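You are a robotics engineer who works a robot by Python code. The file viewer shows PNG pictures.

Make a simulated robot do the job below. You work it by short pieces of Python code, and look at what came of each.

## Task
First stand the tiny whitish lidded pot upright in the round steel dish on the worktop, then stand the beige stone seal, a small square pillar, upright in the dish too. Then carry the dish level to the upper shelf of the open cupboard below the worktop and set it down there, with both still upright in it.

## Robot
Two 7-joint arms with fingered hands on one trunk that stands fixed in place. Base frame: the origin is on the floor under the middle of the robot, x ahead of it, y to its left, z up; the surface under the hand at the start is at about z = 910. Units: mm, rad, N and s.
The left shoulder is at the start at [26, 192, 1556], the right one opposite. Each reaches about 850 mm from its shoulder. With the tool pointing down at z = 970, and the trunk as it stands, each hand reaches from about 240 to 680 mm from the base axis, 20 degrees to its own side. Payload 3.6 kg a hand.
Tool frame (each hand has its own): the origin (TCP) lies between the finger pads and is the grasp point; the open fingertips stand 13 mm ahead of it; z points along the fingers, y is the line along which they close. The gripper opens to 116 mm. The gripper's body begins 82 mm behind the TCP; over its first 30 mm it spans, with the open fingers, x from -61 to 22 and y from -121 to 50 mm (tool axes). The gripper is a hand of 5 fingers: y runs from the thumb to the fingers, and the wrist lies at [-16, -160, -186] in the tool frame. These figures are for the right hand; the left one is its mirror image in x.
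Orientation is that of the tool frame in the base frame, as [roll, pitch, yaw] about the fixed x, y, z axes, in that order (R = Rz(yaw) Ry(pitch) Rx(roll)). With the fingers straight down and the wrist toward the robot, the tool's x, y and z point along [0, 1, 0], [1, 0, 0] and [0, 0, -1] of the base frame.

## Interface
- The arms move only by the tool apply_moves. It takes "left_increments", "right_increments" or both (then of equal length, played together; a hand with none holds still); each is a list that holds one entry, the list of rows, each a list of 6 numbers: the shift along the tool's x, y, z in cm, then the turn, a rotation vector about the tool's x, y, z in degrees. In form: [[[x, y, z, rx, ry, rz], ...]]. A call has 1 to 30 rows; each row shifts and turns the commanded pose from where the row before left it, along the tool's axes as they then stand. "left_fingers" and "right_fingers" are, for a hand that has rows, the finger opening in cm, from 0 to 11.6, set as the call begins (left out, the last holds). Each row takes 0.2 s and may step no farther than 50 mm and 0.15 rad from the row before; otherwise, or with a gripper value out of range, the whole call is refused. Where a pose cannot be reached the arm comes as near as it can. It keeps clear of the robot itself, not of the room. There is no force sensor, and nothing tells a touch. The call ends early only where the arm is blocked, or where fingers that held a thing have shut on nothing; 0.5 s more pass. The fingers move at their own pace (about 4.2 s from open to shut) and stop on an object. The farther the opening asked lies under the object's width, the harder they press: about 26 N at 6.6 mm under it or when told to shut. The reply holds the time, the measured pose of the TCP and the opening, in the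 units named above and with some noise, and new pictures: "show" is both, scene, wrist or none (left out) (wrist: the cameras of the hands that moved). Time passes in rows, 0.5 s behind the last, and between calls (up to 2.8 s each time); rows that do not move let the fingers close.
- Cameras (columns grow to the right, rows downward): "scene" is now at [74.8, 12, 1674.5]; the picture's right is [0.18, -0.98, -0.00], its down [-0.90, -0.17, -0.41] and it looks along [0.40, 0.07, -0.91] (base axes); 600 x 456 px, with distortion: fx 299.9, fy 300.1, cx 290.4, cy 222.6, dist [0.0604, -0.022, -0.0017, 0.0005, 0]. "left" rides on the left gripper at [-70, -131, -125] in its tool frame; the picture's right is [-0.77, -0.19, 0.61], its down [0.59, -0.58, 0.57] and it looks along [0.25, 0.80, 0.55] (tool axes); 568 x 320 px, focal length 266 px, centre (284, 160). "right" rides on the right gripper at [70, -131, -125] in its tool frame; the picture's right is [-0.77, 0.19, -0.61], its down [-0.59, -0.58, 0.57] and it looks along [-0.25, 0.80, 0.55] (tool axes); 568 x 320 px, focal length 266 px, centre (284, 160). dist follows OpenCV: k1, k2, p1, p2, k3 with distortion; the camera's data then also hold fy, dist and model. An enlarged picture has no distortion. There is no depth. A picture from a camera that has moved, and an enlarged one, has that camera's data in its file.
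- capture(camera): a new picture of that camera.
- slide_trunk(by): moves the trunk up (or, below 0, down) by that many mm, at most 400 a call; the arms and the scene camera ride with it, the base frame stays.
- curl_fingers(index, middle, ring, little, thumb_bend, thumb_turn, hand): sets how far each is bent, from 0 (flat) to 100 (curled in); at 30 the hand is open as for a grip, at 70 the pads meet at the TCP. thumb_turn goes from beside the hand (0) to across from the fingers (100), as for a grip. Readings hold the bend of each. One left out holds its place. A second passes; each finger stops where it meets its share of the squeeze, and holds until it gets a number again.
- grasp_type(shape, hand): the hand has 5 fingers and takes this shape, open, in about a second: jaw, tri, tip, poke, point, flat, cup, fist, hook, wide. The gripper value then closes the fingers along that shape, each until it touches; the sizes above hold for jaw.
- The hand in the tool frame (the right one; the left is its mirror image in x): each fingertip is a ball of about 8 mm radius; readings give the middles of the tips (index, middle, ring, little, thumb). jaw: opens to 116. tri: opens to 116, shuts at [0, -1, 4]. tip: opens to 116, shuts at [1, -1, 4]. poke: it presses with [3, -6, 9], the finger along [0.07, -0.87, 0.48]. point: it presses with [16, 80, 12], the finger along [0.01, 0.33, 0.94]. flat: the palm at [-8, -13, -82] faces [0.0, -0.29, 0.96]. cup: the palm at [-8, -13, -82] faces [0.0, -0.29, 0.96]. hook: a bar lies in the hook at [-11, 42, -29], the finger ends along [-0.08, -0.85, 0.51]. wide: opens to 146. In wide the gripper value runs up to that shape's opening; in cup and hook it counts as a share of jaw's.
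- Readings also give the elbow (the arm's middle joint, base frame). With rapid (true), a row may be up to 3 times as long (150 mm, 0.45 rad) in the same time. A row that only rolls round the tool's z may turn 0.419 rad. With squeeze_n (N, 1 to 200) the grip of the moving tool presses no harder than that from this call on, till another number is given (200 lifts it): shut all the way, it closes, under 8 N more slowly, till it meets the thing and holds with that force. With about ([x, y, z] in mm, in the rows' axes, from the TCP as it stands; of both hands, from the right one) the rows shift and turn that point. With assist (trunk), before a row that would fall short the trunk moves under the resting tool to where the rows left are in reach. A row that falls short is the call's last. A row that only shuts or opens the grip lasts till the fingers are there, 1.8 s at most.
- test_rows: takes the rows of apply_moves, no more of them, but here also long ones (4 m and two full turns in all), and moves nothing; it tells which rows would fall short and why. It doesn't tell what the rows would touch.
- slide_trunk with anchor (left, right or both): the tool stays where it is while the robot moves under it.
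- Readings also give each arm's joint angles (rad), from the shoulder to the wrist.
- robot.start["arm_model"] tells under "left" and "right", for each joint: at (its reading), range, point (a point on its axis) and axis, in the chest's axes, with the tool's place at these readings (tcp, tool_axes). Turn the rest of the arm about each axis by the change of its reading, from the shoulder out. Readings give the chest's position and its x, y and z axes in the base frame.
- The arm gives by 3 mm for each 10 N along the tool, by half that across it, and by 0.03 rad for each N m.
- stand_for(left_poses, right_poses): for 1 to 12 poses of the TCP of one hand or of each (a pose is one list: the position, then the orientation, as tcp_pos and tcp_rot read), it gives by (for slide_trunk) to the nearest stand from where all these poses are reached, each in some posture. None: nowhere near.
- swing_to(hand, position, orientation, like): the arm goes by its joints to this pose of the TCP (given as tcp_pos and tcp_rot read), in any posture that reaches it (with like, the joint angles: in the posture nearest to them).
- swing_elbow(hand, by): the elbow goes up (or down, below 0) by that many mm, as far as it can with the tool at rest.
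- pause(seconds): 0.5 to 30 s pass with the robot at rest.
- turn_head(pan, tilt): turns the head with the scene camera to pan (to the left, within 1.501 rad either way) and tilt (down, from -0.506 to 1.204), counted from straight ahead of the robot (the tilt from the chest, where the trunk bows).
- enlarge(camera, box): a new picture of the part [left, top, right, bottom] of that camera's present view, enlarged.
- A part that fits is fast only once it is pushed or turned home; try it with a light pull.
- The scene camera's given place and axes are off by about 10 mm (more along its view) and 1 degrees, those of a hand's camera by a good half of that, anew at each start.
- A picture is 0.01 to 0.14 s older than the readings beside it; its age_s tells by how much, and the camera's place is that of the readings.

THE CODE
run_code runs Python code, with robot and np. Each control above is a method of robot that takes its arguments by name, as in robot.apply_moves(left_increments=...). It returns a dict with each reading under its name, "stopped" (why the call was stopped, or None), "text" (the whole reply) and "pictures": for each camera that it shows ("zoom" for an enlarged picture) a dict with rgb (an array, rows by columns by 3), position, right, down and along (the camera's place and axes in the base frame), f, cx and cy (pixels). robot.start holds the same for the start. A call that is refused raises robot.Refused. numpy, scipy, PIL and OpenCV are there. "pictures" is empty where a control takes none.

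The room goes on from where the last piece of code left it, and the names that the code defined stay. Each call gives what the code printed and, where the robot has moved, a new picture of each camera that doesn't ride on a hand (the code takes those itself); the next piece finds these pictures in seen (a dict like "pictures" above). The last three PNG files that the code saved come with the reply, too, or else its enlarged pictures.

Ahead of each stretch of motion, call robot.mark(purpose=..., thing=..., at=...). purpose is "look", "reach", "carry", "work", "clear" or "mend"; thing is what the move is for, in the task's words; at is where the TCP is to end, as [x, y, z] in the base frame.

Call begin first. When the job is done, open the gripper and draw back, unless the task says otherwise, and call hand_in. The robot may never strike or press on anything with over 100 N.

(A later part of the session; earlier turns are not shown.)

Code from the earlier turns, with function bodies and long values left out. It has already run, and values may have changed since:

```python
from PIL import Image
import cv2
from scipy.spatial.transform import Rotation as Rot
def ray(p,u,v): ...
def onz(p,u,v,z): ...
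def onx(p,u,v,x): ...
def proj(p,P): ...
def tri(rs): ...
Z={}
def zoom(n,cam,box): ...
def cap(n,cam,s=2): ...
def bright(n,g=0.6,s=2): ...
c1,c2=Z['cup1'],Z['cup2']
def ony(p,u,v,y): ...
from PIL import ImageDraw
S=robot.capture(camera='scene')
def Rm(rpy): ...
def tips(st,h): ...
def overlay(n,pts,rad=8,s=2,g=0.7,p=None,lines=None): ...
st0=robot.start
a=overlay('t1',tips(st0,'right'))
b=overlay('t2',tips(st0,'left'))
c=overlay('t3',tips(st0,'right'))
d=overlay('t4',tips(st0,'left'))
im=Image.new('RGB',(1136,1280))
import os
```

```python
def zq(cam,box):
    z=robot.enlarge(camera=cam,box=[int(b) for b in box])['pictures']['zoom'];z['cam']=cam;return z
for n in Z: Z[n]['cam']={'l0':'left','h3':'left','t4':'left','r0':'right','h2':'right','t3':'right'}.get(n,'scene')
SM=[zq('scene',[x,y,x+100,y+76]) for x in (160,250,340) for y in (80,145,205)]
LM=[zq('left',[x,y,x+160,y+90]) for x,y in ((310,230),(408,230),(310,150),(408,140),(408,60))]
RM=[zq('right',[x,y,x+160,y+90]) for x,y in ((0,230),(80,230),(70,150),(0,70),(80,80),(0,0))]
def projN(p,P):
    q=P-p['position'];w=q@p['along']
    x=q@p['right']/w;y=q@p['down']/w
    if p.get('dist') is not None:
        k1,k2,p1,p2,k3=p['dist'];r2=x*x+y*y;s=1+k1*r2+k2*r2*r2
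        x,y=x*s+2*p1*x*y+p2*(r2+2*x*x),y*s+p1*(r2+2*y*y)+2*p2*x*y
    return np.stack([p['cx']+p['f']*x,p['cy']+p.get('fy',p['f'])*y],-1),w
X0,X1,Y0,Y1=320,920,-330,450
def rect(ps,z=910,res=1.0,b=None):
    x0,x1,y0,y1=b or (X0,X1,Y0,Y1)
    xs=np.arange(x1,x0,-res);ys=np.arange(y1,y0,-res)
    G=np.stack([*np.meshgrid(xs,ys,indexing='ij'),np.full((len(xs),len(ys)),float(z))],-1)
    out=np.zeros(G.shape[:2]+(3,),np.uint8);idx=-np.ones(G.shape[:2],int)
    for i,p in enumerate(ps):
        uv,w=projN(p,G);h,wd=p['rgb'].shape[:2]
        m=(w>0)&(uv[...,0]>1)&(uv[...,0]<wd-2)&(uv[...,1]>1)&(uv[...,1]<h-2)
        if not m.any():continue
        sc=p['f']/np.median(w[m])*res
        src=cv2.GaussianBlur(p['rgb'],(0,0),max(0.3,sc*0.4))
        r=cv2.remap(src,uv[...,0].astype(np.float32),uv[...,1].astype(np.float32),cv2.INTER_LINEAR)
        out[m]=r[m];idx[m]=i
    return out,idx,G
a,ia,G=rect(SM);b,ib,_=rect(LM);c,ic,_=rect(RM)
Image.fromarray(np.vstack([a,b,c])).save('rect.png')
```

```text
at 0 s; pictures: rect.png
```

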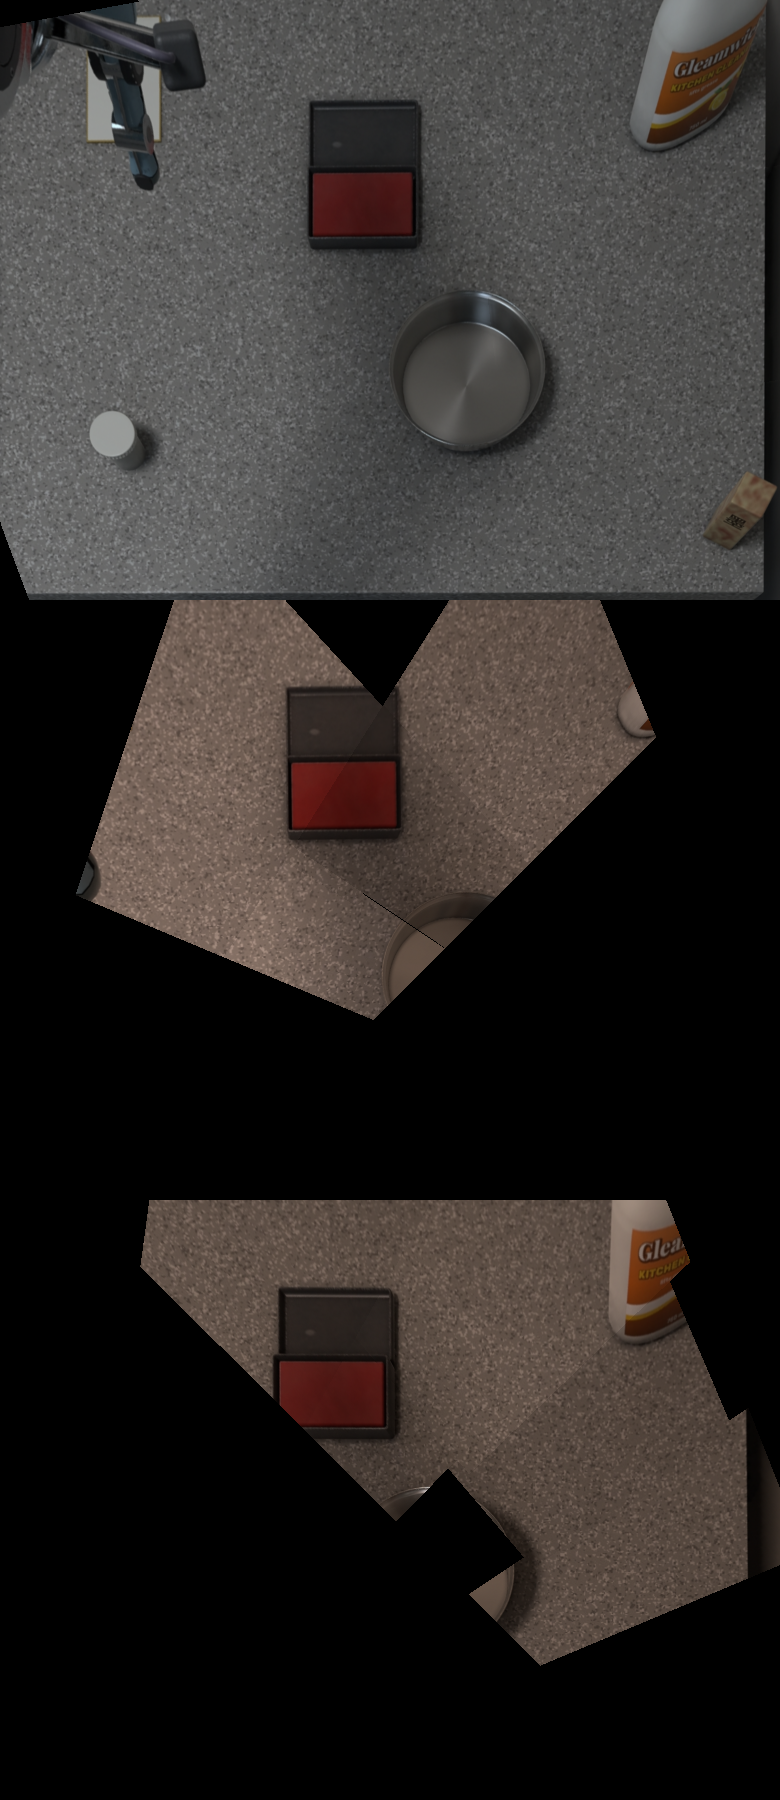

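```python
from scipy.optimize import least_squares
def hp(a):
    g=cv2.cvtColor(a,cv2.COLOR_RGB2GRAY).astype(np.float32)
    return (g-cv2.GaussianBlur(g,(0,0),4))/(cv2.GaussianBlur(g,(0,0),8)+5)
CAL={'scene':np.zeros(6),'left':np.zeros(6),'right':np.zeros(6)}
def cor(p,cal=None):
    c=(cal or CAL)[p['cam']]
    A=np.stack([p['right'],p['down'],p['along']],1)
    U,_,Vt=np.linalg.svd(A);A=U@Vt
    B=A@Rot.from_rotvec(np.radians(c[3:])).as_matrix()
    q=dict(p);q['position']=p['position']+A@c[:3];q['right'],q['down'],q['along']=B.T
    return q
EXC=[((750,95),110),((545,-10),115),((820,-230),110),((480,330),55),((410,-290),70),((830,320),130)]
def match(PA,PB,z=910,search=40,half=16,step=28,thr=0.5,exc=None):
    CA=[cor(p) for p in PA];CB=[cor(p) for p in PB]
    a,ia,G=rect(CA,z);b,ib,_=rect(CB,z);ha,hb=hp(a),hp(b);out=[]
    H,W=ha.shape
    for i in range(half,H-half,step):
        for j in range(half,W-half,step):
            if (ib[i-half:i+half+1,j-half:j+half+1]<0).any():continue
            if any(np.hypot(*(G[i,j,:2]-np.array(c)))<r for c,r in (EXC if exc is None else exc)):continue
            i0,j0=max(0,i-half-search),max(0,j-half-search)
            R=cv2.matchTemplate(ha[i0:i+half+search+1,j0:j+half+search+1],hb[i-half:i+half+1,j-half:j+half+1],cv2.TM_CCOEFF_NORMED)
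            _,mx,_,(u,v)=cv2.minMaxLoc(R)
            if mx<thr or u in(0,R.shape[1]-1) or v in (0,R.shape[0]-1):continue
            du=0.5*(R[v,u-1]-R[v,u+1])/(R[v,u-1]-2*mx+R[v,u+1]);dv=0.5*(R[v-1,u]-R[v+1,u])/(R[v-1,u]-2*mx+R[v+1,u])
            ii,jj=i0+v+half,j0+u+half
            if ia[ii,jj]<0:continue
            Pa=G[ii,jj]-np.array([dv,du,0]);Pb=G[i,j]
            out.append((PA[ia[ii,jj]],proj(CA[ia[ii,jj]],Pa),PB[ib[i,j]],proj(CB[ib[i,j]],Pb),mx,Pa-Pb))
    return out
M1=match(SM,LM);M2=match(SM,RM)
for M in (M1,M2):
    d=np.array([m[5] for m in M]);print(len(M),np.median([m[4] for m in M]),d.min(0),d.max(0))
tr,tl=tips(st0,'right'),tips(st0,'left')
def px(u,v,s=2):return np.array([u/s-0.5+0.5/s,v/s-0.5+0.5/s])
FT=[(Z['t1'],px(464,224),tr[0]),(Z['t1'],px(564,237),tr[1]),(Z['t1'],px(675,226),tr[2]),
    (Z['t2'],px(647,263),tl[0]),(Z['t2'],px(549,253),tl[1]),
    (Z['t3'],px(357,308),tr[0]),(Z['t3'],px(513,432),tr[1]),(Z['t3'],px(698,510),tr[2]),
    (Z['t4'],px(745,953-640),tl[0]),(Z['t4'],px(583,1082-640),tl[1]),(Z['t4'],px(386,1167-640),tl[2])]
MM=M1+M2
def solve(MM,FT,v=True):
    def unpack(x):return {'scene':x[0:6],'left':x[6:12],'right':x[12:18]},910+x[18]
    def res(x):
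        cal,z=unpack(x);cache={}
        def C(p):
            if id(p) not in cache:cache[id(p)]=cor(p,cal)
            return cache[id(p)]
        r=[]
        for pa,ua,pb,ub,*_ in MM:
            r+=list((onz(C(pa),*ua,z)-onz(C(pb),*ub,z))[:2]/1.0)
        for p,u,P in FT:
            q=C(p);r+=list((proj(q,P)-u)/q['f']*((P-q['position'])@q['along'])/1.2)
        r+=list(x[0:6]/[7,7,12,.7,.7,.7])+list(x[6:12]/[4,4,7,.45,.45,.45])+list(x[12:18]/[4,4,7,.45,.45,.45])+[x[18]/4]
        return np.array(r)
    s=least_squares(res,np.r_[CAL['scene'],CAL['left'],CAL['right'],0],loss='soft_l1',f_scale=2)
    cal,z=unpack(s.x)
    if v:
        with np.printoptions(precision=2):
            print(cal,z);print('rms',np.sqrt(np.mean(s.fun[:2*len(MM)]**2)),'ft',s.fun[2*len(MM):-19]*1.2)
            print('sd',np.sqrt(np.diag(np.linalg.inv(s.jac.T@s.jac))))
    return cal,z
cal,ZT=solve(MM,FT);CAL.update(cal)
```

```text
77 0.8622871041297913 [-17. -28.   0.] [ -5.9 -14.5   0. ]
110 0.9038671255111694 [-14.9 -30.4   0. ] [ -5.9 -16.4   0. ]
{'scene': array([ -3.3 ,  -3.62, -17.  ,   0.  ,  -0.97,   0.24]), 'left': array([2.18, 1.7 , 1.98, 0.3 , 0.35, 0.66]), 'right': array([-5.02,  3.28, -6.8 , -0.04,  0.93, -0.18])} 909.3408988581642
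rms 0.198056993806101 ft [-0.85  0.75  0.   -0.41  0.73  1.16  0.2  -0.2  -0.57 -1.36 -0.76 -0.
  0.14 -0.74  0.17  1.06  0.3  -0.13 -0.42 -0.26  0.58  0.33]
sd [2.93 2.54 1.42 0.19 0.18 0.15 1.19 1.01 2.17 0.2  0.22 0.11 1.2  0.95
 2.   0.17 0.22 0.09 2.91]
at 0 s; pictures: none, as the robot has not moved
```

```python
ps=cor(Z['seal0'])
# seal: centre, yaw, side, height
def sealpts(x):
    cx,cy,yaw,s,h=x;R=Rot.from_euler('z',yaw,degrees=True).as_matrix()
    c=lambda a,b,z:np.array([cx,cy,ZT+z])+R@np.array([a*s/2,b*s/2,0])
    return [c(-1,1,0),c(-1,-1,0),c(-1,1,h),c(-1,-1,h),c(1,-1,h),c(1,1,h)]
obs=[(153,280),(233,332),(236,203),(323,257),(369,186),(281,132)]
s=least_squares(lambda x:np.concatenate([proj(ps,P)-o for P,o in zip(sealpts(x),obs)]),[390,-260,-25,30,70]);print('seal',s.x,s.fun);SEAL=s.x
def circ(c,r,n=60):
    t=np.linspace(0,2*np.pi,n);return np.array(c)+np.stack([r*np.cos(t),r*np.sin(t),0*t],1)
def fitc(p,uvs,z):
    P=np.array([onz(p,*uv,z)[:2] for uv in uvs])
    s=least_squares(lambda x:np.hypot(*(P-x[:2]).T)-x[2],[*P.mean(0),20]);return s.x,np.abs(s.fun).max()
pp=cor(Z['pot0'])
for z in (945,950,955,960,965):print('pot top',z,fitc(pp,[(217,267),(280,211),(334,255),(270,311),(235,228),(318,292),(232,299),(318,223)],z))
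print('pot base',fitc(pp,[(263,333),(278,345),(296,349),(320,343),(337,329),(344,308)],ZT))
pd=cor(Z['dish0'])
for z in (935,940,945,950):print('rim',z,fitc(pd,[(98,222),(290,59),(497,235),(295,402),(150,110),(440,112),(150,340),(440,355)],z))
print('floor',fitc(pd,[(126,258),(285,125),(452,270),(170,165),(400,168),(425,350)],ZT+1),onz(pd,289,263,ZT+1))
Z['dishR']=zq('right',[0,140,200,270]);Z['dishL']=zq('left',[400,170,568,305])
bright('dishR',0.7);bright('dishL',0.7);bright('dish0',0.7)
```

```text
seal [ 390.1 -261.1  -27.1   31.3   78.8] [ 0.1 -0.  -0.7 -0.8 -0.  -0.2  0.9  1.2 -0.5 -0.2  0.2 -0.1]
pot top 945 (array([472.1, 348.7,  22.4]), np.float64(0.36666515500163044))
pot top 950 (array([469.4, 346.4,  22.3]), np.float64(0.3642092628711353))
pot top 955 (array([466.7, 344.2,  22.1]), np.float64(0.3617533706455909))
pot top 960 (array([464., 342.,  22.]), np.float64(0.3592974785089389))
pot top 965 (array([461.3, 339.7,  21.8]), np.float64(0.35684158633739216))
pot base (array([470.5, 347.5,  17.1]), np.float64(0.12739407864682661))
rim 935 (array([539.9,  -0.2,  77.2]), np.float64(0.7927181816495477))
rim 940 (array([536.8,  -0.1,  76.7]), np.float64(0.7874787425452041))
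rim 945 (array([533.7,   0. ,  76.2]), np.float64(0.7822392968805048))
rim 950 (array([530.6,   0.1,  75.7]), np.float64(0.7769999789125848))
floor (array([536.8,   0.5,  64.6]), np.float64(0.25521116476727457)) [536.7   0.3 910.3]
at 0 s; pictures: dishR.png, dishL.png, dish0.png
```

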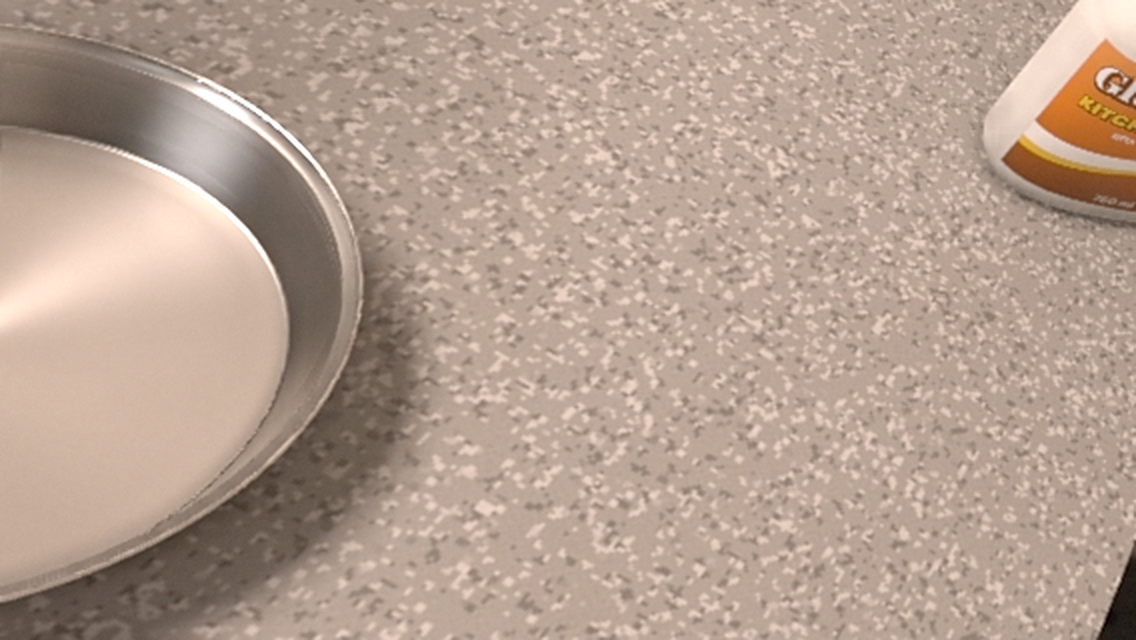

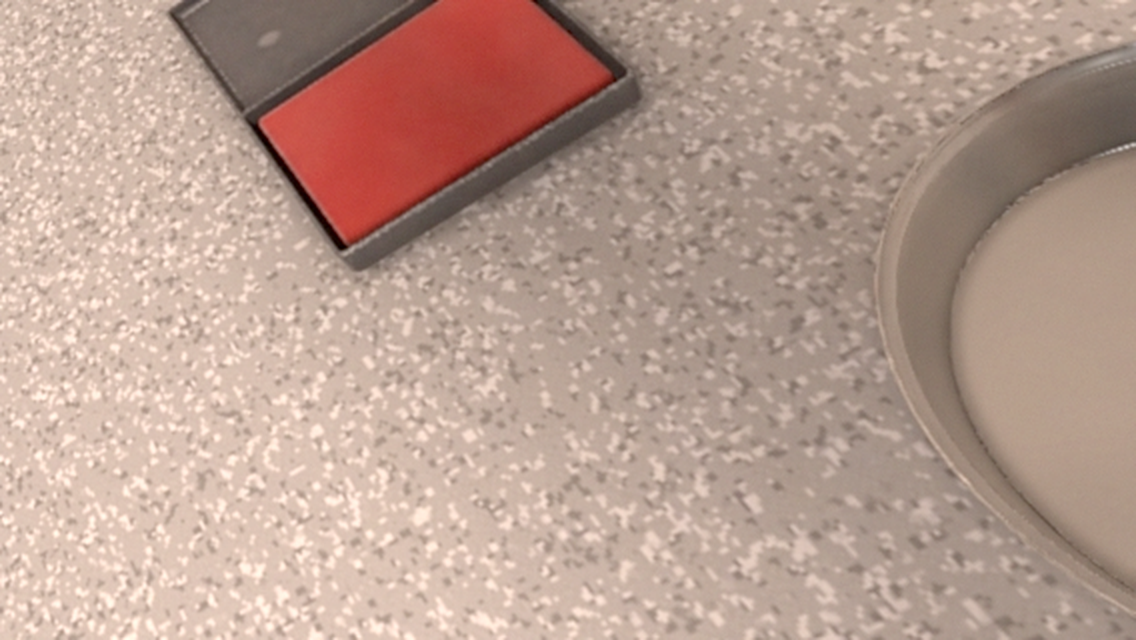

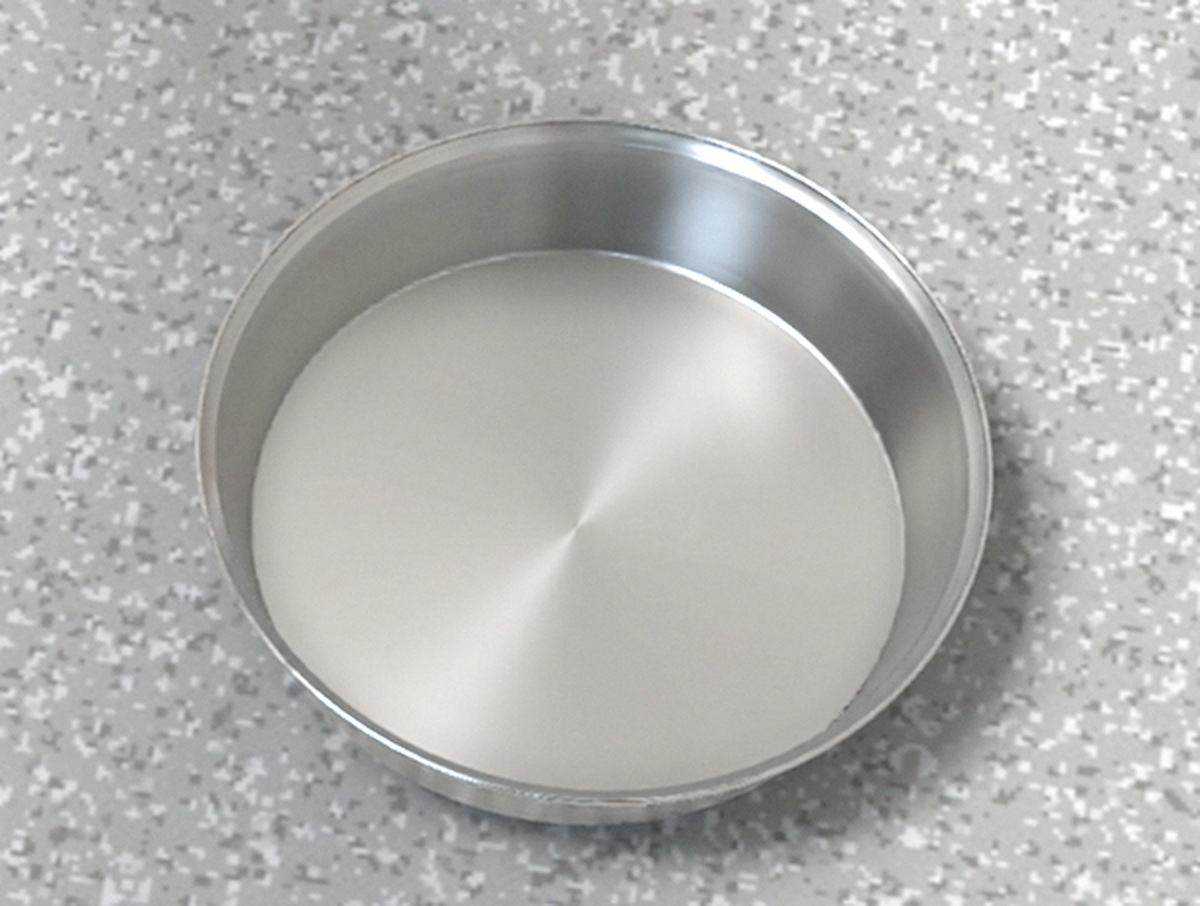

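```python
c1,c2=cor(Z['cup1']),cor(Z['cup2'])
P=onz(c2,1075/2,291/2,ZT);print('corner top',P)
print('corner bot',onx(c2,1011/2,329/2,P[0]),ony(c2,1011/2,329/2,P[1]))
print('edge left',onz(c1,0,88/2,ZT))
print('end panel foot',onz(c2,316/2,656/2,0),onz(c2,280/2,650/2,0))
print('skirting',onz(c2,481/2,745/2,0),onz(c2,492/2,535/2,0))
y=onz(c2,481/2,745/2,0)[1];P=ony(c2,525/2,755/2,y);print(P,onz(c2,562/2,763/2,P[2]),onz(c2,550/2,760/2,P[2]))
for x in (370,380,390,400):
    print(x,'right side inner', onx(c2,303/2,546/2,x),onx(c2,634/2,265/2,x),'left inner',onx(c1,718/2,597/2,x),onx(c1,503/2,226/2,x))
print('door top',onz(c1,305/2,194/2,868),onz(c1,156/2,588/2,868),onz(c1,90/2,576/2,868))
for z in (450,500,550,600):print(z,onz(c2,500/2,342/2,z),onz(c1,607/2,343/2,z))
s0=cor(Z['s0']);print('back wall',onz(s0,800/2.5,212/2.5,ZT))
xw=onz(s0,800/2.5,212/2.5,ZT)[0];print('wall corner',onx(s0,1335/2.5,2/2.5,xw),onx(s0,1205/2.5,188/2.5,xw),onx(cor(Z['r0']),1030/2,2/2,xw))
def totool(st,h,P):return (np.array(P)-st[h+'_tcp_pos'])@Rm(st[h+'_tcp_rot'])
t1,t2,t3,t4,h2,h3=[cor(Z[n]) for n in ('t1','t2','t3','t4','h2','h3')]
for n,a,b in [('iDIP',(t1,474,120),(t3,449,75)),('iPIP',(t1,547,20),(h2,548,107)),('tIP',(t1,539,713),(h2,427,518)),('tMCP',(t1,598,495),(h2,520,384)),('tend',(t1,546,845),(h2,394,623))]:
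    P,e=tri([ray(a[0],*px(*a[1:])),ray(b[0],*px(*b[1:]))]);print('R',n,totool(st0,'right',P),np.round(e,1))
for n,a,b in [('iDIP',(t2,686,150),(t4,646,704-640)),('iPIP',(t2,668,25),(h3,595,102)),('tIP',(t2,459,715),(h3,734,543)),('tMCP',(t2,482,525),(h3,630,393))]:
    P,e=tri([ray(a[0],*px(*a[1:])),ray(b[0],*px(*b[1:]))]);print('L',n,totool(st0,'left',P),np.round(e,1))
def rpy(R):return list(Rot.from_matrix(R).as_euler('xyz'))
R0=np.array([[0,1,0],[1,0,0],[0,0,-1.]]).T
for P in ([500,0,525],[560,0,525]):
    print(robot.stand_for(right_poses=[P+rpy(R0)])['text'])
print(robot.stand_for(left_poses=[[470,347,935]+rpy(R0),[540,35,935]+rpy(R0)],right_poses=[[390,-261,970]+rpy(R0),[537,0,930]+rpy(R0)])['text'])
```

```text
corner top [ 326.5 -301.4  909.3]
corner bot [ 326.5 -301.4  870.7] [ 326.5 -301.4  870.7]
edge left [327.7 378.6 909.3]
end panel foot [ 370.  -301.3    0. ] [ 369.6 -283.5    0. ]
skirting [ 342.3 -384.1    0. ] [ 445.  -382.6    0. ]
[ 327.8 -384.1   86.1] [ 327.3 -401.2   86.1] [ 327.6 -395.6   86.1]
370 right side inner [ 370.  -244.8  252. ] [ 370.  -247.2  729.2] left inner [370.  292.1 241.2] [370.  291.8 731. ]
380 right side inner [ 380.  -253.4  203.9] [ 380.  -255.9  697.1] left inner [380.  301.4 192.8] [380.  301.1 698.9]
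390 right side inner [ 390.  -262.1  155.8] [ 390.  -264.7  665. ] left inner [390.  310.7 144.3] [390.  310.4 666.8]
400 right side inner [ 400.  -270.7  107.7] [ 400.  -273.4  632.8] left inner [400.  319.9  95.9] [400.  319.6 634.7]
door top [326.6 307.  868. ] [217.  313.8 868. ] [216.9 331.3 868. ]
450 [ 418.  -275.1  450. ] [417.5 319.5 450. ]
500 [ 404.  -263.5  500. ] [403.6 307.2 500. ]
550 [ 390.  -251.8  550. ] [389.6 294.9 550. ]
600 [ 376.  -240.1  600. ] [375.6 282.6 600. ]
back wall [953.1  88.1 909.3]
wall corner [ 953.1 -404.8 1213.6] [ 953.1 -399.3 1006.9] [ 953.1 -400.7 1488.1]
R iDIP [ 16.9  68.4 -17.9] [0.4 0.4]
R iPIP [ 19.1  58.  -50.4] [0.1 0.1]
R tIP [  8.8 -64.1 -16.2] [0.3 0.3]
R tMCP [  7.1 -37.  -37.3] [2.2 2.2]
R tend [ -1.6 -74.9   4.6] [0.4 0.4]
L iDIP [-18.8  64.1 -19.9] [0.1 0.1]
L iPIP [-21.2  52.6 -52.6] [0.7 0.7]
L tIP [-11.7 -68.8 -20. ] [0.2 0.2]
L tMCP [-18.9 -59.4 -52.9] [1.6 1.6]
by: -500.0
by: -600.0
by: -200.0
at 0 s; pictures: scene
```

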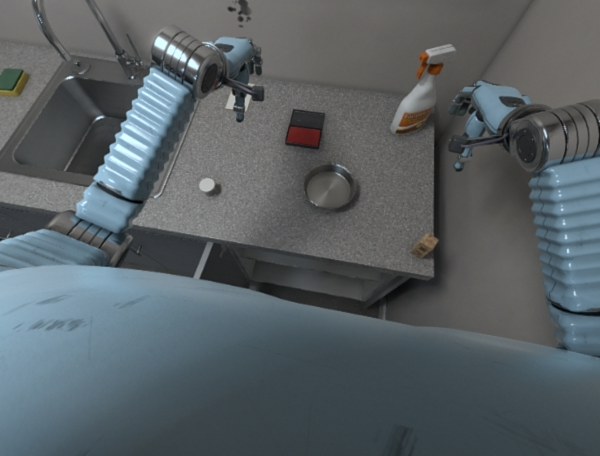

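```python
AM=robot.start['arm_model']
def fk(h,q,chest=None,CA=None):
    m=AM[h];R=np.eye(3);t=np.zeros(3);pts=[];axs=[]
    for i in range(7):
        p=np.array(m['point'][i]);a=np.array(m['axis'][i]);a=a/np.linalg.norm(a)
        pts.append(R@p+t);axs.append(R@a)
        Ri=cv2.Rodrigues(a*(q[i]-m['at'][i]))[0]
        t=R@(p-Ri@p)+t;R=R@Ri
    P=R@np.array(m['tcp'])+t;Rt=R@np.array(m['tool_axes']).T;pts=np.array(pts);axs=np.array(axs)
    if CA is not None:P=CA@P;Rt=CA@Rt;pts=pts@CA.T;axs=axs@CA.T
    if chest is not None:P=P+chest;pts=pts+chest
    return P,Rt,pts,axs
def Rz(d):return Rot.from_euler('z',d,degrees=True).as_matrix()
def Ry(d):return Rot.from_euler('y',d,degrees=True).as_matrix()
def Rx(d):return Rot.from_euler('x',d,degrees=True).as_matrix()
ST=robot.start
CMD={h:(np.array(ST[h+'_tcp_pos'],float),Rm(ST[h+'_tcp_rot'])) for h in('left','right')}
def torows(h,poses):
    P,R=CMD[h];rows=[]
    for Q,S in poses:
        rows.append([float(v) for v in np.r_[R.T@(np.array(Q)-P)/10,np.degrees(Rot.from_matrix(R.T@S).as_rotvec())]]);P,R=np.array(Q),S
    return rows
def test(**kw):
    return robot.test_rows(**{h+'_increments':[torows(h,p)] for h,p in kw.items()})
r=test(left=[([470,347,1000],R0),([470,347,935],R0),([470,347,1000],R0),([570,0,1000],Rz(-40)@R0),([570,0,940],Rz(-40)@R0)]);print(r)
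r=test(right=[([390,-261,1050],Rz(-27)@R0),([390,-261,975],Rz(-27)@R0),([510,0,1030],Rz(20)@R0),([510,0,975],Rz(20)@R0),([537,-20,925],Rz(20)@R0)]);print(r)
for z in (1200,1100,1000,900,820):
    r=test(right=[([300,0,z],Rz(90)@R0)]+[([x,0,z],Rz(90)@R0) for x in range(280,0,-20)]);print(z,r['text'])
```

```text
{'stopped': None, 'text': 'left hand would fall short: row 5 (row 5: the arm is stretched; short by 8.0 mm and 0.0 rad; the last pose is in reach with the trunk moved by -100.0 mm; with assist the robot looks for a place from which the rows are in reach)\nleft fingertips at the last pose, as now bent (base frame): [[612.0, -50.0, 935.0], [624.0, -35.0, 935.0], [636.0, -22.0, 940.0], [646.0, -9.0, 960.0], [516.0, 42.0, 936.0]]', 'left hand would fall short': 'row 5 (row 5: the arm is stretched; short by 8.0 mm and 0.0 rad; the last pose is in reach with the trunk moved by -100.0 mm; with assist the robot looks for a place from which the rows are in reach)', 'left fingertips at the last pose, as now bent (base frame)': [[612.0, -50.0, 935.0], [624.0, -35.0, 935.0], [636.0, -22.0, 940.0], [646.0, -9.0, 960.0], [516.0, 42.0, 936.0]], 'pictures': {}}
{'stopped': None, 'text': 'every row is in reach\nright fingertips at the last pose, as now bent (base frame): [[596.0, 13.0, 921.0], [603.0, -5.0, 921.0], [609.0, -22.0, 926.0], [614.0, -37.0, 946.0], [474.0, -41.0, 922.0]]', 'every row is in reach': '', 'right fingertips at the last pose, as now bent (base frame)': [[596.0, 13.0, 921.0], [603.0, -5.0, 921.0], [609.0, -22.0, 926.0], [614.0, -37.0, 946.0], [474.0, -41.0, 922.0]], 'pictures': {}}
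1200 right hand would fall short: row 8, 9, 10, 11, 12, 13, 14, 15 (row 8: joint 4 at its end (1 is at the shoulder); short by 8.0 mm and 0.0 rad; the last pose is in reach with the trunk moved by -550.0 mm; with assist the robot looks for a place from which the rows are in reach)
right fingertips at the last pose, as now bent (base frame): [[11.0, 68.0, 1195.0], [30.0, 68.0, 1195.0], [48.0, 68.0, 1200.0], [64.0, 68.0, 1220.0], [20.0, -65.0, 1196.0]]
1100 right hand would fall short: row 13, 14, 15 (row 13: the arm would meet the robot's body; short by 18.0 mm and 0.0 rad; the last pose is in reach with the trunk moved by -600.0 mm; with assist the robot looks for a place from which the rows are in reach)
right fingertips at the last pose, as now bent (base frame): [[11.0, 68.0, 1095.0], [30.0, 68.0, 1095.0], [48.0, 68.0, 1100.0], [64.0, 68.0, 1120.0], [20.0, -65.0, 1096.0]]
1000 right hand would fall short: row 12, 13, 14, 15 (row 12: the arm would meet the robot's body; short by 11.0 mm and 0.0 rad; the last pose is in reach with the trunk moved by -650.0 mm; with assist the robot looks for a place from which the rows are in reach)
right fingertips at the last pose, as now bent (base frame): [[11.0, 68.0, 995.0], [30.0, 68.0, 995.0], [48.0, 68.0, 1000.0], [64.0, 68.0, 1020.0], [20.0, -65.0, 996.0]]
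900 right hand would fall short: row 11, 12, 13, 14, 15 (row 11: the arm would meet the robot's body; short by 22.0 mm and 0.0 rad; the last pose is in reach with the trunk moved by -700.0 mm; with assist the robot looks for a place from which the rows are in reach)
right fingertips at the last pose, as now bent (base frame): [[11.0, 68.0, 895.0], [30.0, 68.0, 895.0], [48.0, 68.0, 900.0], [64.0, 68.0, 920.0], [20.0, -65.0, 896.0]]
820 right hand would fall short: row 1, 2, 11, 12, 13, 14, 15 (row 1: the arm is stretched; short by 26.0 mm and 0.087 rad; no clear posture reaches the last pose from here; with assist the robot looks for a place from which the rows are in reach)
right fingertips at the last pose, as now bent (base frame): [[12.0, 68.0, 815.0], [31.0, 68.0, 815.0], [49.0, 68.0, 820.0], [65.0, 68.0, 840.0], [21.0, -65.0, 816.0]]
at 0 s; pictures: scene
```

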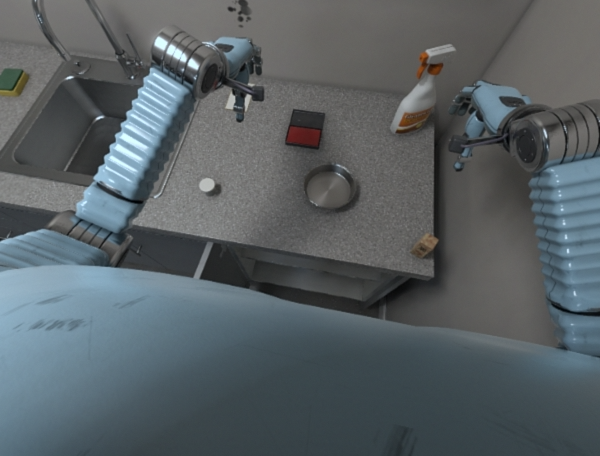

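```python
import time
t=time.time()
for z in (925,800,700,600,525,400):
    print(z,[(x,robot.stand_for(right_poses=[[x,-176,z]+rpy(R0)]).get('by')) for x in (250,350,450,500,550,600,650,700,750,800,900)])
print(time.time()-t)
for z in (1500,1300,1100,900,700,500,300):
    print(z,[(x,robot.stand_for(right_poses=[[x,0,z]+rpy(Rz(90)@R0)]).get('by')) for x in (-50,20,100,150,200,250)])
```

```text
925 [(250, 0.0), (350, 0.0), (450, -100.0), (500, -100.0), (550, -200.0), (600, -200.0), (650, -300.0), (700, -400.0), (750, -600.0), (800, -600.0), (900, None)]
800 [(250, -100.0), (350, -200.0), (450, -200.0), (500, -200.0), (550, -300.0), (600, -300.0), (650, -400.0), (700, -500.0), (750, -600.0), (800, -700.0), (900, None)]
700 [(250, -200.0), (350, -300.0), (450, -300.0), (500, -300.0), (550, -400.0), (600, -400.0), (650, -500.0), (700, -500.0), (750, -600.0), (800, -700.0), (900, None)]
600 [(250, -300.0), (350, -400.0), (450, -400.0), (500, -400.0), (550, -500.0), (600, -500.0), (650, -500.0), (700, -600.0), (750, -700.0), (800, -700.0), (900, None)]
525 [(250, -400.0), (350, -400.0), (450, -500.0), (500, -500.0), (550, -500.0), (600, -600.0), (650, -600.0), (700, -600.0), (750, -700.0), (800, -700.0), (900, None)]
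400 [(250, None), (350, -500.0), (450, -600.0), (500, -600.0), (550, -600.0), (600, -600.0), (650, -700.0), (700, -700.0), (750, -700.0), (800, -700.0), (900, None)]
2.930692434310913
1500 [(-50, -300.0), (20, -400.0), (100, -400.0), (150, -100.0), (200, -100.0), (250, 0.0)]
1300 [(-50, -400.0), (20, -500.0), (100, -600.0), (150, -300.0), (200, -300.0), (250, 0.0)]
1100 [(-50, -600.0), (20, -600.0), (100, 0.0), (150, 0.0), (200, 0.0), (250, 0.0)]
900 [(-50, -700.0), (20, -700.0), (100, -100.0), (150, -100.0), (200, -100.0), (250, -100.0)]
700 [(-50, None), (20, None), (100, -400.0), (150, -300.0), (200, -300.0), (250, -300.0)]
500 [(-50, None), (20, None), (100, None), (150, None), (200, -500.0), (250, -500.0)]
300 [(-50, None), (20, None), (100, None), (150, None), (200, -600.0), (250, -600.0)]
at 0 s; pictures: scene
```

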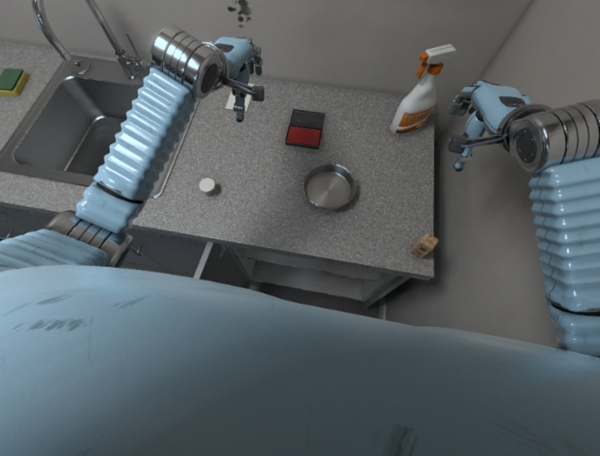

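```python
from scipy.spatial.transform import Slerp
from scipy.special import comb
LOG=[]
def upd(r,show=True):
    global ST
    ST=r;LOG.append({k:v for k,v in r.items() if k not in('pictures','text')})
    if r['stopped']:print('STOPPED',r['stopped'])
    return r
def rep(*hs):
    for h in hs:
        e=np.degrees(Rot.from_matrix(Rm(ST[h+'_tcp_rot'])@CMD[h][1].T).as_rotvec())
        print(h,'t',ST['t'],'pos',ST[h+'_tcp_pos'],'err',np.array(ST[h+'_tcp_pos'])-CMD[h][0],e,'w',ST[h+'_grip_width'],'elbow',ST[h+'_elbow'],'\n  q',ST[h+'_joint angles'],'bend',ST[h+'_bend'],'\n  tips',ST[h+'_fingertips'])
    print('chest',ST['chest position'],ST['chest axes'][0])
def bez(ctrl,n,R1,R2,r0=0,r1=1,ease='cos'):
    c=np.array(ctrl,float);k=len(c)-1;t=np.linspace(0,1,400)
    B=sum(comb(k,i)*(t**i*(1-t)**(k-i))[:,None]*c[i] for i in range(k+1))
    L=np.r_[0,np.cumsum(np.linalg.norm(np.diff(B,axis=0),axis=1)+1e-9)];L/=L[-1]
    u=np.arange(1,n+1)/n;s=(1-np.cos(np.pi*u))/2
    sl=Slerp([0,1],Rot.from_matrix([R1,R2]))
    w=np.clip((u-r0)/(r1-r0),0,1);w=(1-np.cos(np.pi*w))/2
    return [(np.array([np.interp(a,L,B[:,j]) for j in range(3)]),sl(b).as_matrix()) for a,b in zip(s,w)]
def path(h,ctrl,R,n,**k):return bez([CMD[h][0]]+list(ctrl),n,CMD[h][1],R if R is not None else CMD[h][1],**k)
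def go(left=None,right=None,lf=None,rf=None,**kw):
    a=dict(kw)
    for h,p,f in(('left',left,lf),('right',right,rf)):
        if p is not None:
            a[h+'_increments']=[torows(h,p)]
            if f is not None:a[h+'_fingers']=f/10
    r=robot.apply_moves(**a);upd(r)
    for h,p in(('left',left),('right',right)):
        if p is not None:CMD[h]=(np.array(p[-1][0],float),p[-1][1])
    rep(*[h for h,p in(('left',left),('right',right)) if p is not None])
    ex=[k for k in r if k not in robot.start]
    if ex:print({k:r[k] for k in ex})
    return r
POT=np.array([470.5,347.5])
robot.mark(purpose='reach',thing='tiny whitish lidded pot',at=[470,347,949])
p=path('left',[[480,335,1130],[470,347,1060],[470,347,949]],R0,15)
go(left=p,lf=72)
def look(n,cam,box=None):
    if box is None:
        z=robot.capture(camera=cam)['pictures'][cam];z['cam']=cam
    else:z=zq(cam,box)
    z['st']=LOG[-1];Z[n]=z;return cor(z)
def around(n,cam,P,w):
    z=robot.capture(camera=cam)['pictures'][cam];z['cam']=cam;u=proj(cor(z),P);H,W=z['rgb'].shape[:2];h=w*H/W
    x0=np.clip(u[0]-w/2,0,W-w);y0=np.clip(u[1]-h/2,0,H-h)
    return look(n,cam,[x0,y0,x0+w,y0+h])
L=[circ([*POT,947.5],22.3),circ([*POT,ZT],17.1)]
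q=look('l1','left');overlay('l1',tips(ST,'left'),p=q,lines=L)
q=around('s1','scene',[470,347,960],80);overlay('s1',tips(ST,'left'),p=q,lines=L)
```

```text
left t 3.4 pos [467.9, 346.3, 948.7] err [-2.1 -0.7 -0.3] [-0. -0. -0.] w 73.3 elbow [60.7, 344.2, 1288.8] 
  q [0.038, 0.55, -0.281, 1.148, 0.574, -0.265, 0.044] bend [45.0, 45.0, 45.0, 45.0, 44.0, 99.0] 
  tips [[-9.3, 43.9, 4.6], [10.1, 44.2, 4.5], [26.9, 43.9, 0.3], [44.1, 47.8, -17.2], [-0.2, -45.1, 4.2]]
chest [0.9, 0.6, 1555.2] [1.0, 0.0, 0.0002]
{"left joints allow a turn about the tool's z of": [0.0, -0.524]}
at 3 s; pictures: scene, l1.png, s1.png
```

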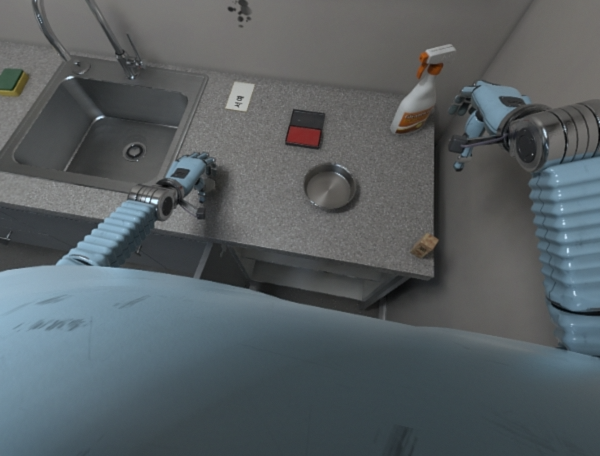

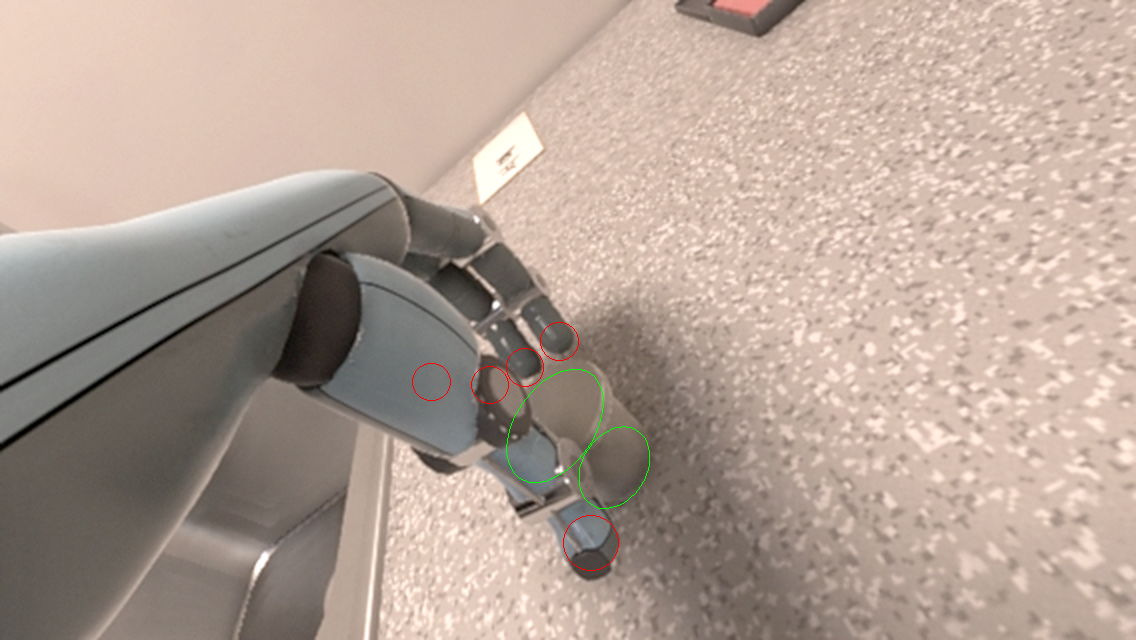

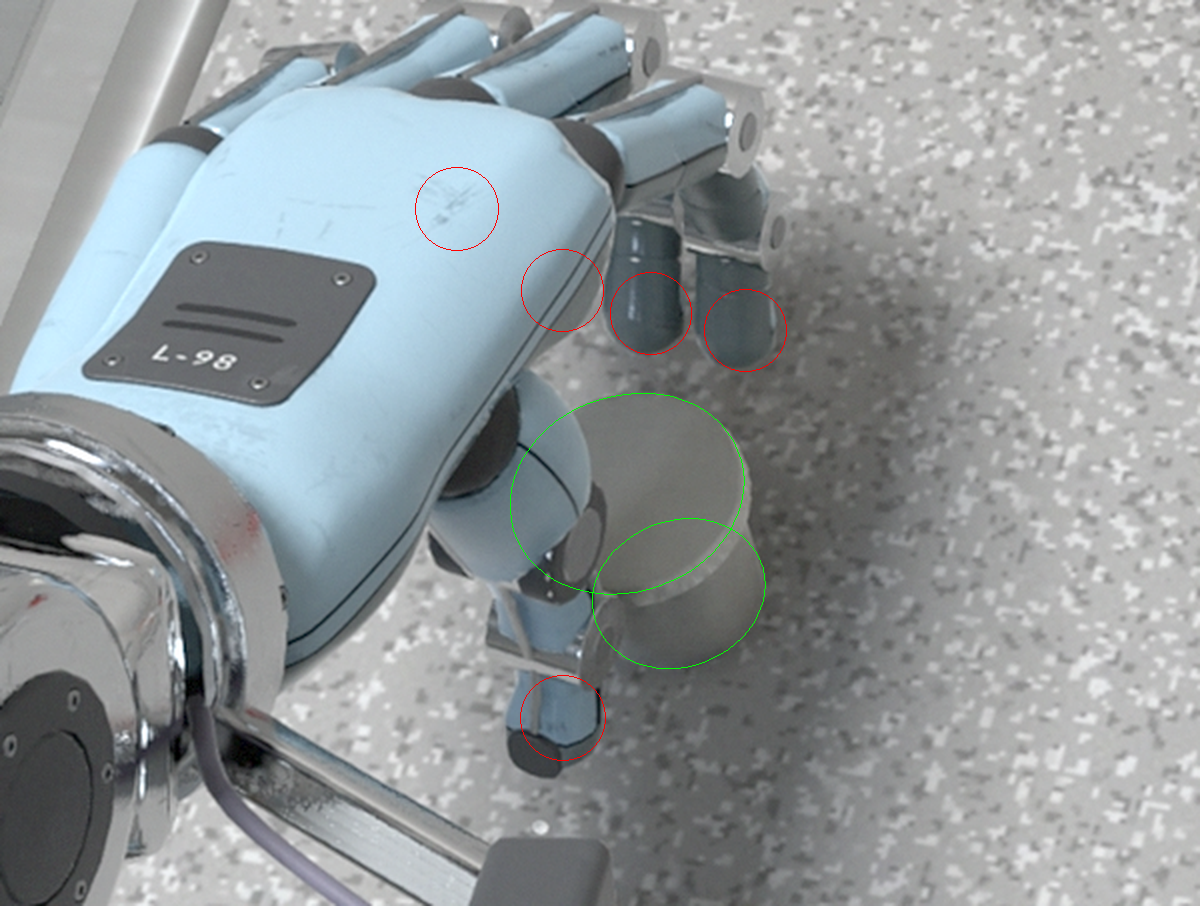

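```python
LM2=[zq('left',[x,y,x+200,y+113]) for x,y in ((368,207),(368,100),(368,10),(260,30))]
M3=match(SM,LM2,z=ZT,search=12,step=22,exc=[((750,110),110),((545,0),115),((480,350),60),((830,330),130)])
d=np.array([m[5] for m in M3]);print(len(M3),d.mean(0),d.min(0),d.max(0))
tl=tips(ST,'left')
FT+= [(Z['s1'],px(738,333),tl[0]),(Z['s1'],px(646,317),tl[1])]
MM=M1+M2+M3
cal,ZT=solve(MM,FT);CAL.update(cal)
q=look('l1z','left',[150,90,450,300]);overlay('l1z',tips(ST,'left'),p=q,lines=L)
```

```text
81 [-3.1  2.7  0. ] [-5.   1.8  0. ] [-1.5  3.3  0. ]
{'scene': array([ -6.59,  -4.22, -15.48,   0.  ,  -0.71,   0.3 ]), 'left': array([1.09, 2.77, 1.73, 0.48, 0.6 , 0.49]), 'right': array([-5.67,  2.66, -8.49, -0.09,  1.12, -0.22])} 912.5170875185447
rms 0.17283984557043142 ft [-0.57  0.97  0.25 -0.18  0.95  1.4  -0.12 -0.49 -0.97 -1.69 -0.98  0.45
 -0.2  -0.36 -0.31  1.39  0.35 -0.47 -0.41 -0.64  0.54 -0.09 -0.09 -0.29
 -0.75 -0.34]
sd [1.96 1.66 0.99 0.11 0.11 0.1  0.77 0.68 1.26 0.09 0.13 0.06 0.88 0.84
 1.26 0.14 0.13 0.06 0.94]
at 3 s; pictures: l1z.png
```

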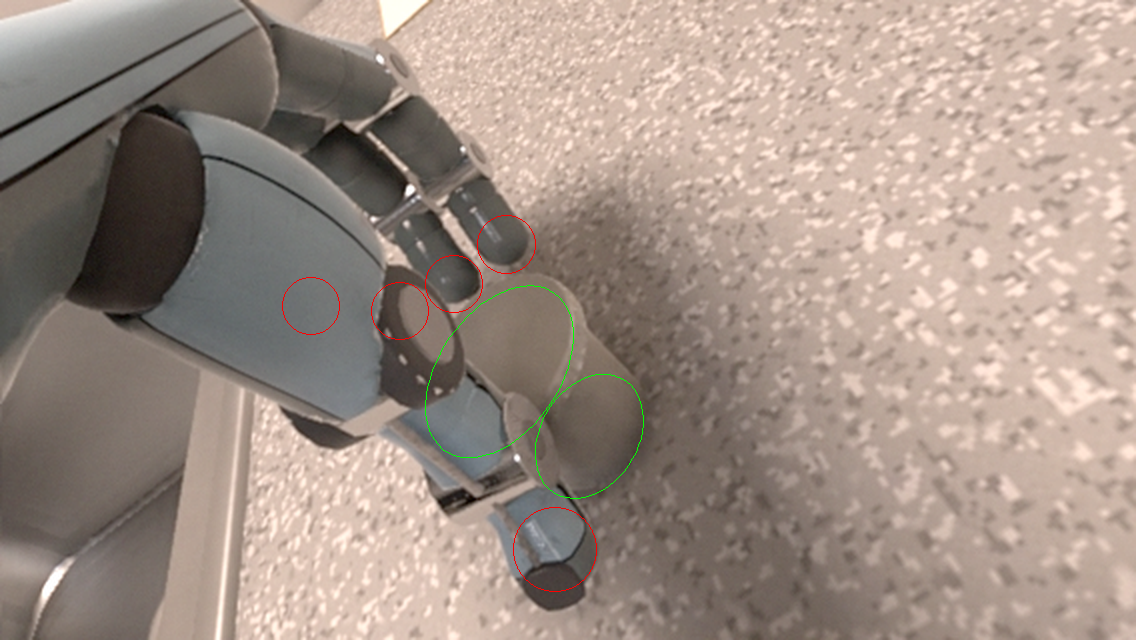

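```python
def refit():
    global SEAL
    ps=cor(Z['seal0'])
    s=least_squares(lambda x:np.concatenate([proj(ps,P)-o for P,o in zip(sealpts(x),obs)]),[390,-260,-25,30,70]);print('seal',s.x);SEAL=s.x
    pp=cor(Z['pot0'])
    for z in (950,953):print('pot top',z,fitc(pp,[(217,267),(280,211),(334,255),(270,311),(235,228),(318,292),(232,299),(318,223)],z))
    print('pot base',fitc(pp,[(263,333),(278,345),(296,349),(320,343),(337,329),(344,308)],ZT))
    pd=cor(Z['dish0'])
    for z in (940,943,946):print('rim',z,fitc(pd,[(98,222),(290,59),(497,235),(295,402),(150,110),(440,112),(150,340),(440,355)],z))
    print('floor',fitc(pd,[(126,258),(285,125),(452,270),(170,165),(400,168),(425,350)],ZT+1),onz(pd,289,263,ZT+1))
refit()
print('floor centre',tri([ray(cor(Z['dish0']),*px(579,525)),ray(cor(Z['dishR']),*px(-8,313))]))
for z in (913,915,917):
    print(z,fitc(cor(Z['dish0']),[px(*a) for a in [(252,520),(570,250),(905,545),(800,337),(400,293),(300,380),(860,690),(700,275)]],z),
      fitc(cor(Z['dishR']),[px(*a) for a in [(10,127),(120,152),(220,220),(288,330),(265,420),(200,495)]],z))
a,b=cor(Z['s1']),cor(Z['l1z'])
def onplane(p,u,v,st,h,x):
    o,d=ray(p,u,v);R=Rm(st[h+'_tcp_rot']);o=totool(st,h,o);d=d@R;return o+d*(x-o[0])/d[0]
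for n,ua,ub in [('iDIP',(778,233),(478,152)),('iPIP',(747,131),(399,65)),('tIP',(600,650),(531,436)),('tMCP',(580,545),(426,322)),('tend',(535,753),(552,585))]:
    P,e=tri([ray(a,*px(*ua)),ray(b,*px(*ub))]);print('L',n,totool(ST,'left',P),np.round(e,1))
print('mPIP',onplane(a,*px(651,56),ST,'left',0))
t2,t4,h3=[cor(Z[n]) for n in ('t2','t4','h3')]
for n,a,b in [('iDIP',(t2,686,150),(t4,646,704-640)),('iPIP',(t2,668,25),(h3,595,102)),('tIP',(t2,459,715),(h3,734,543)),('tMCP',(t2,482,525),(h3,630,393))]:
    P,e=tri([ray(a[0],*px(*a[1:])),ray(b[0],*px(*b[1:]))]);print('L open',n,totool(st0,'left',P),np.round(e,1))
```

```text
seal [ 389.2 -260.2  -27.1   31.3   78.1]
pot top 950 (array([470.2, 345.1,  22.2]), np.float64(0.3339979419827266))
pot top 953 (array([468.6, 343.8,  22.1]), np.float64(0.33264453656140347))
pot base (array([469.7, 344.8,  17. ]), np.float64(0.11836386538037758))
rim 940 (array([537.3,  -0.7,  76.6]), np.float64(0.8777678432388001))
rim 943 (array([535.4,  -0.6,  76.3]), np.float64(0.8742583234406709))
rim 946 (array([533.6,  -0.5,  76. ]), np.float64(0.870748878654183))
floor (array([535.5,  -0.1,  64.3]), np.float64(0.20030950154412608)) [535.3  -0.4 913.5]
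floor centre (array([540.9,   1.4, 912.8]), [np.float64(4.53645076560006), np.float64(4.536450765600013)])
913 (array([535.7,  -0.4,  64.3]), np.float64(0.4048916963355822)) (array([529.3,   5.7,  67.6]), np.float64(1.6516093664626368))
915 (array([534.5,  -0.3,  64.1]), np.float64(0.4038499080850002)) (array([528.6,   4.9,  67.3]), np.float64(1.6438957720969256))
917 (array([533.3,  -0.3,  64. ]), np.float64(0.4028082246115048)) (array([527.9,   4.2,  67. ]), np.float64(1.6361822948908014))
L iDIP [-20.3  53.2 -18.2] [0. 0.]
L iPIP [-22.4  53.6 -50.7] [0.1 0.1]
L tIP [-15.6 -42.  -22.1] [0.2 0.2]
L tMCP [-18.5 -36.6 -51.2] [0.2 0.2]
L tend [ -1.3 -55.2  -2.1] [0. 0.]
mPIP [  0.   66.6 -50.9]
L open iDIP [-18.8  63.8 -19.9] [0.4 0.4]
L open iPIP [-21.1  51.8 -52.7] [1.1 1.1]
L open tIP [-12.4 -70.6 -22. ] [0.3 0.3]
L open tMCP [-19.8 -62.2 -55.3] [1.5 1.5]
at 3 s; pictures: none, as the robot has not moved
```

```python
robot.mark(purpose='reach',thing='tiny whitish lidded pot',at=[469,345,947])
P=CMD['left'][0]+[1.4,-1.8,-2]
p=path('left',[P],None,2)+[(P,R0)]*5
go(left=p,lf=32,squeeze_n=12)
POT=np.array([469.7,344.8]);L=[circ([*POT,951],22.2),circ([*POT,ZT],17.0)]
q=look('l2z','left',[150,90,450,300]);overlay('l2z',tips(ST,'left'),p=q,lines=L)
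q=around('s2','scene',[470,347,960],80);overlay('s2',tips(ST,'left'),p=q,lines=L)
```

```text
left t 4.9 pos [469.4, 343.6, 948.0] err [-2.  -1.6  1. ] [-0. -0. -0.] w 42.5 elbow [61.5, 346.7, 1287.2] 
  q [0.045, 0.545, -0.284, 1.136, 0.574, -0.264, 0.042] bend [57.0, 56.0, 61.0, 61.0, 54.0, 100.0] 
  tips [[-8.7, 27.2, 5.1], [9.7, 28.3, 4.6], [27.5, 22.0, 0.1], [44.2, 24.6, -16.8], [0.2, -28.8, 5.9]]
chest [0.9, 0.6, 1555.2] [1.0, 0.0, 0.0002]
{"left joints allow a turn about the tool's z of": [0.0, -0.524]}
at 5 s; pictures: scene, l2z.png, s2.png
```

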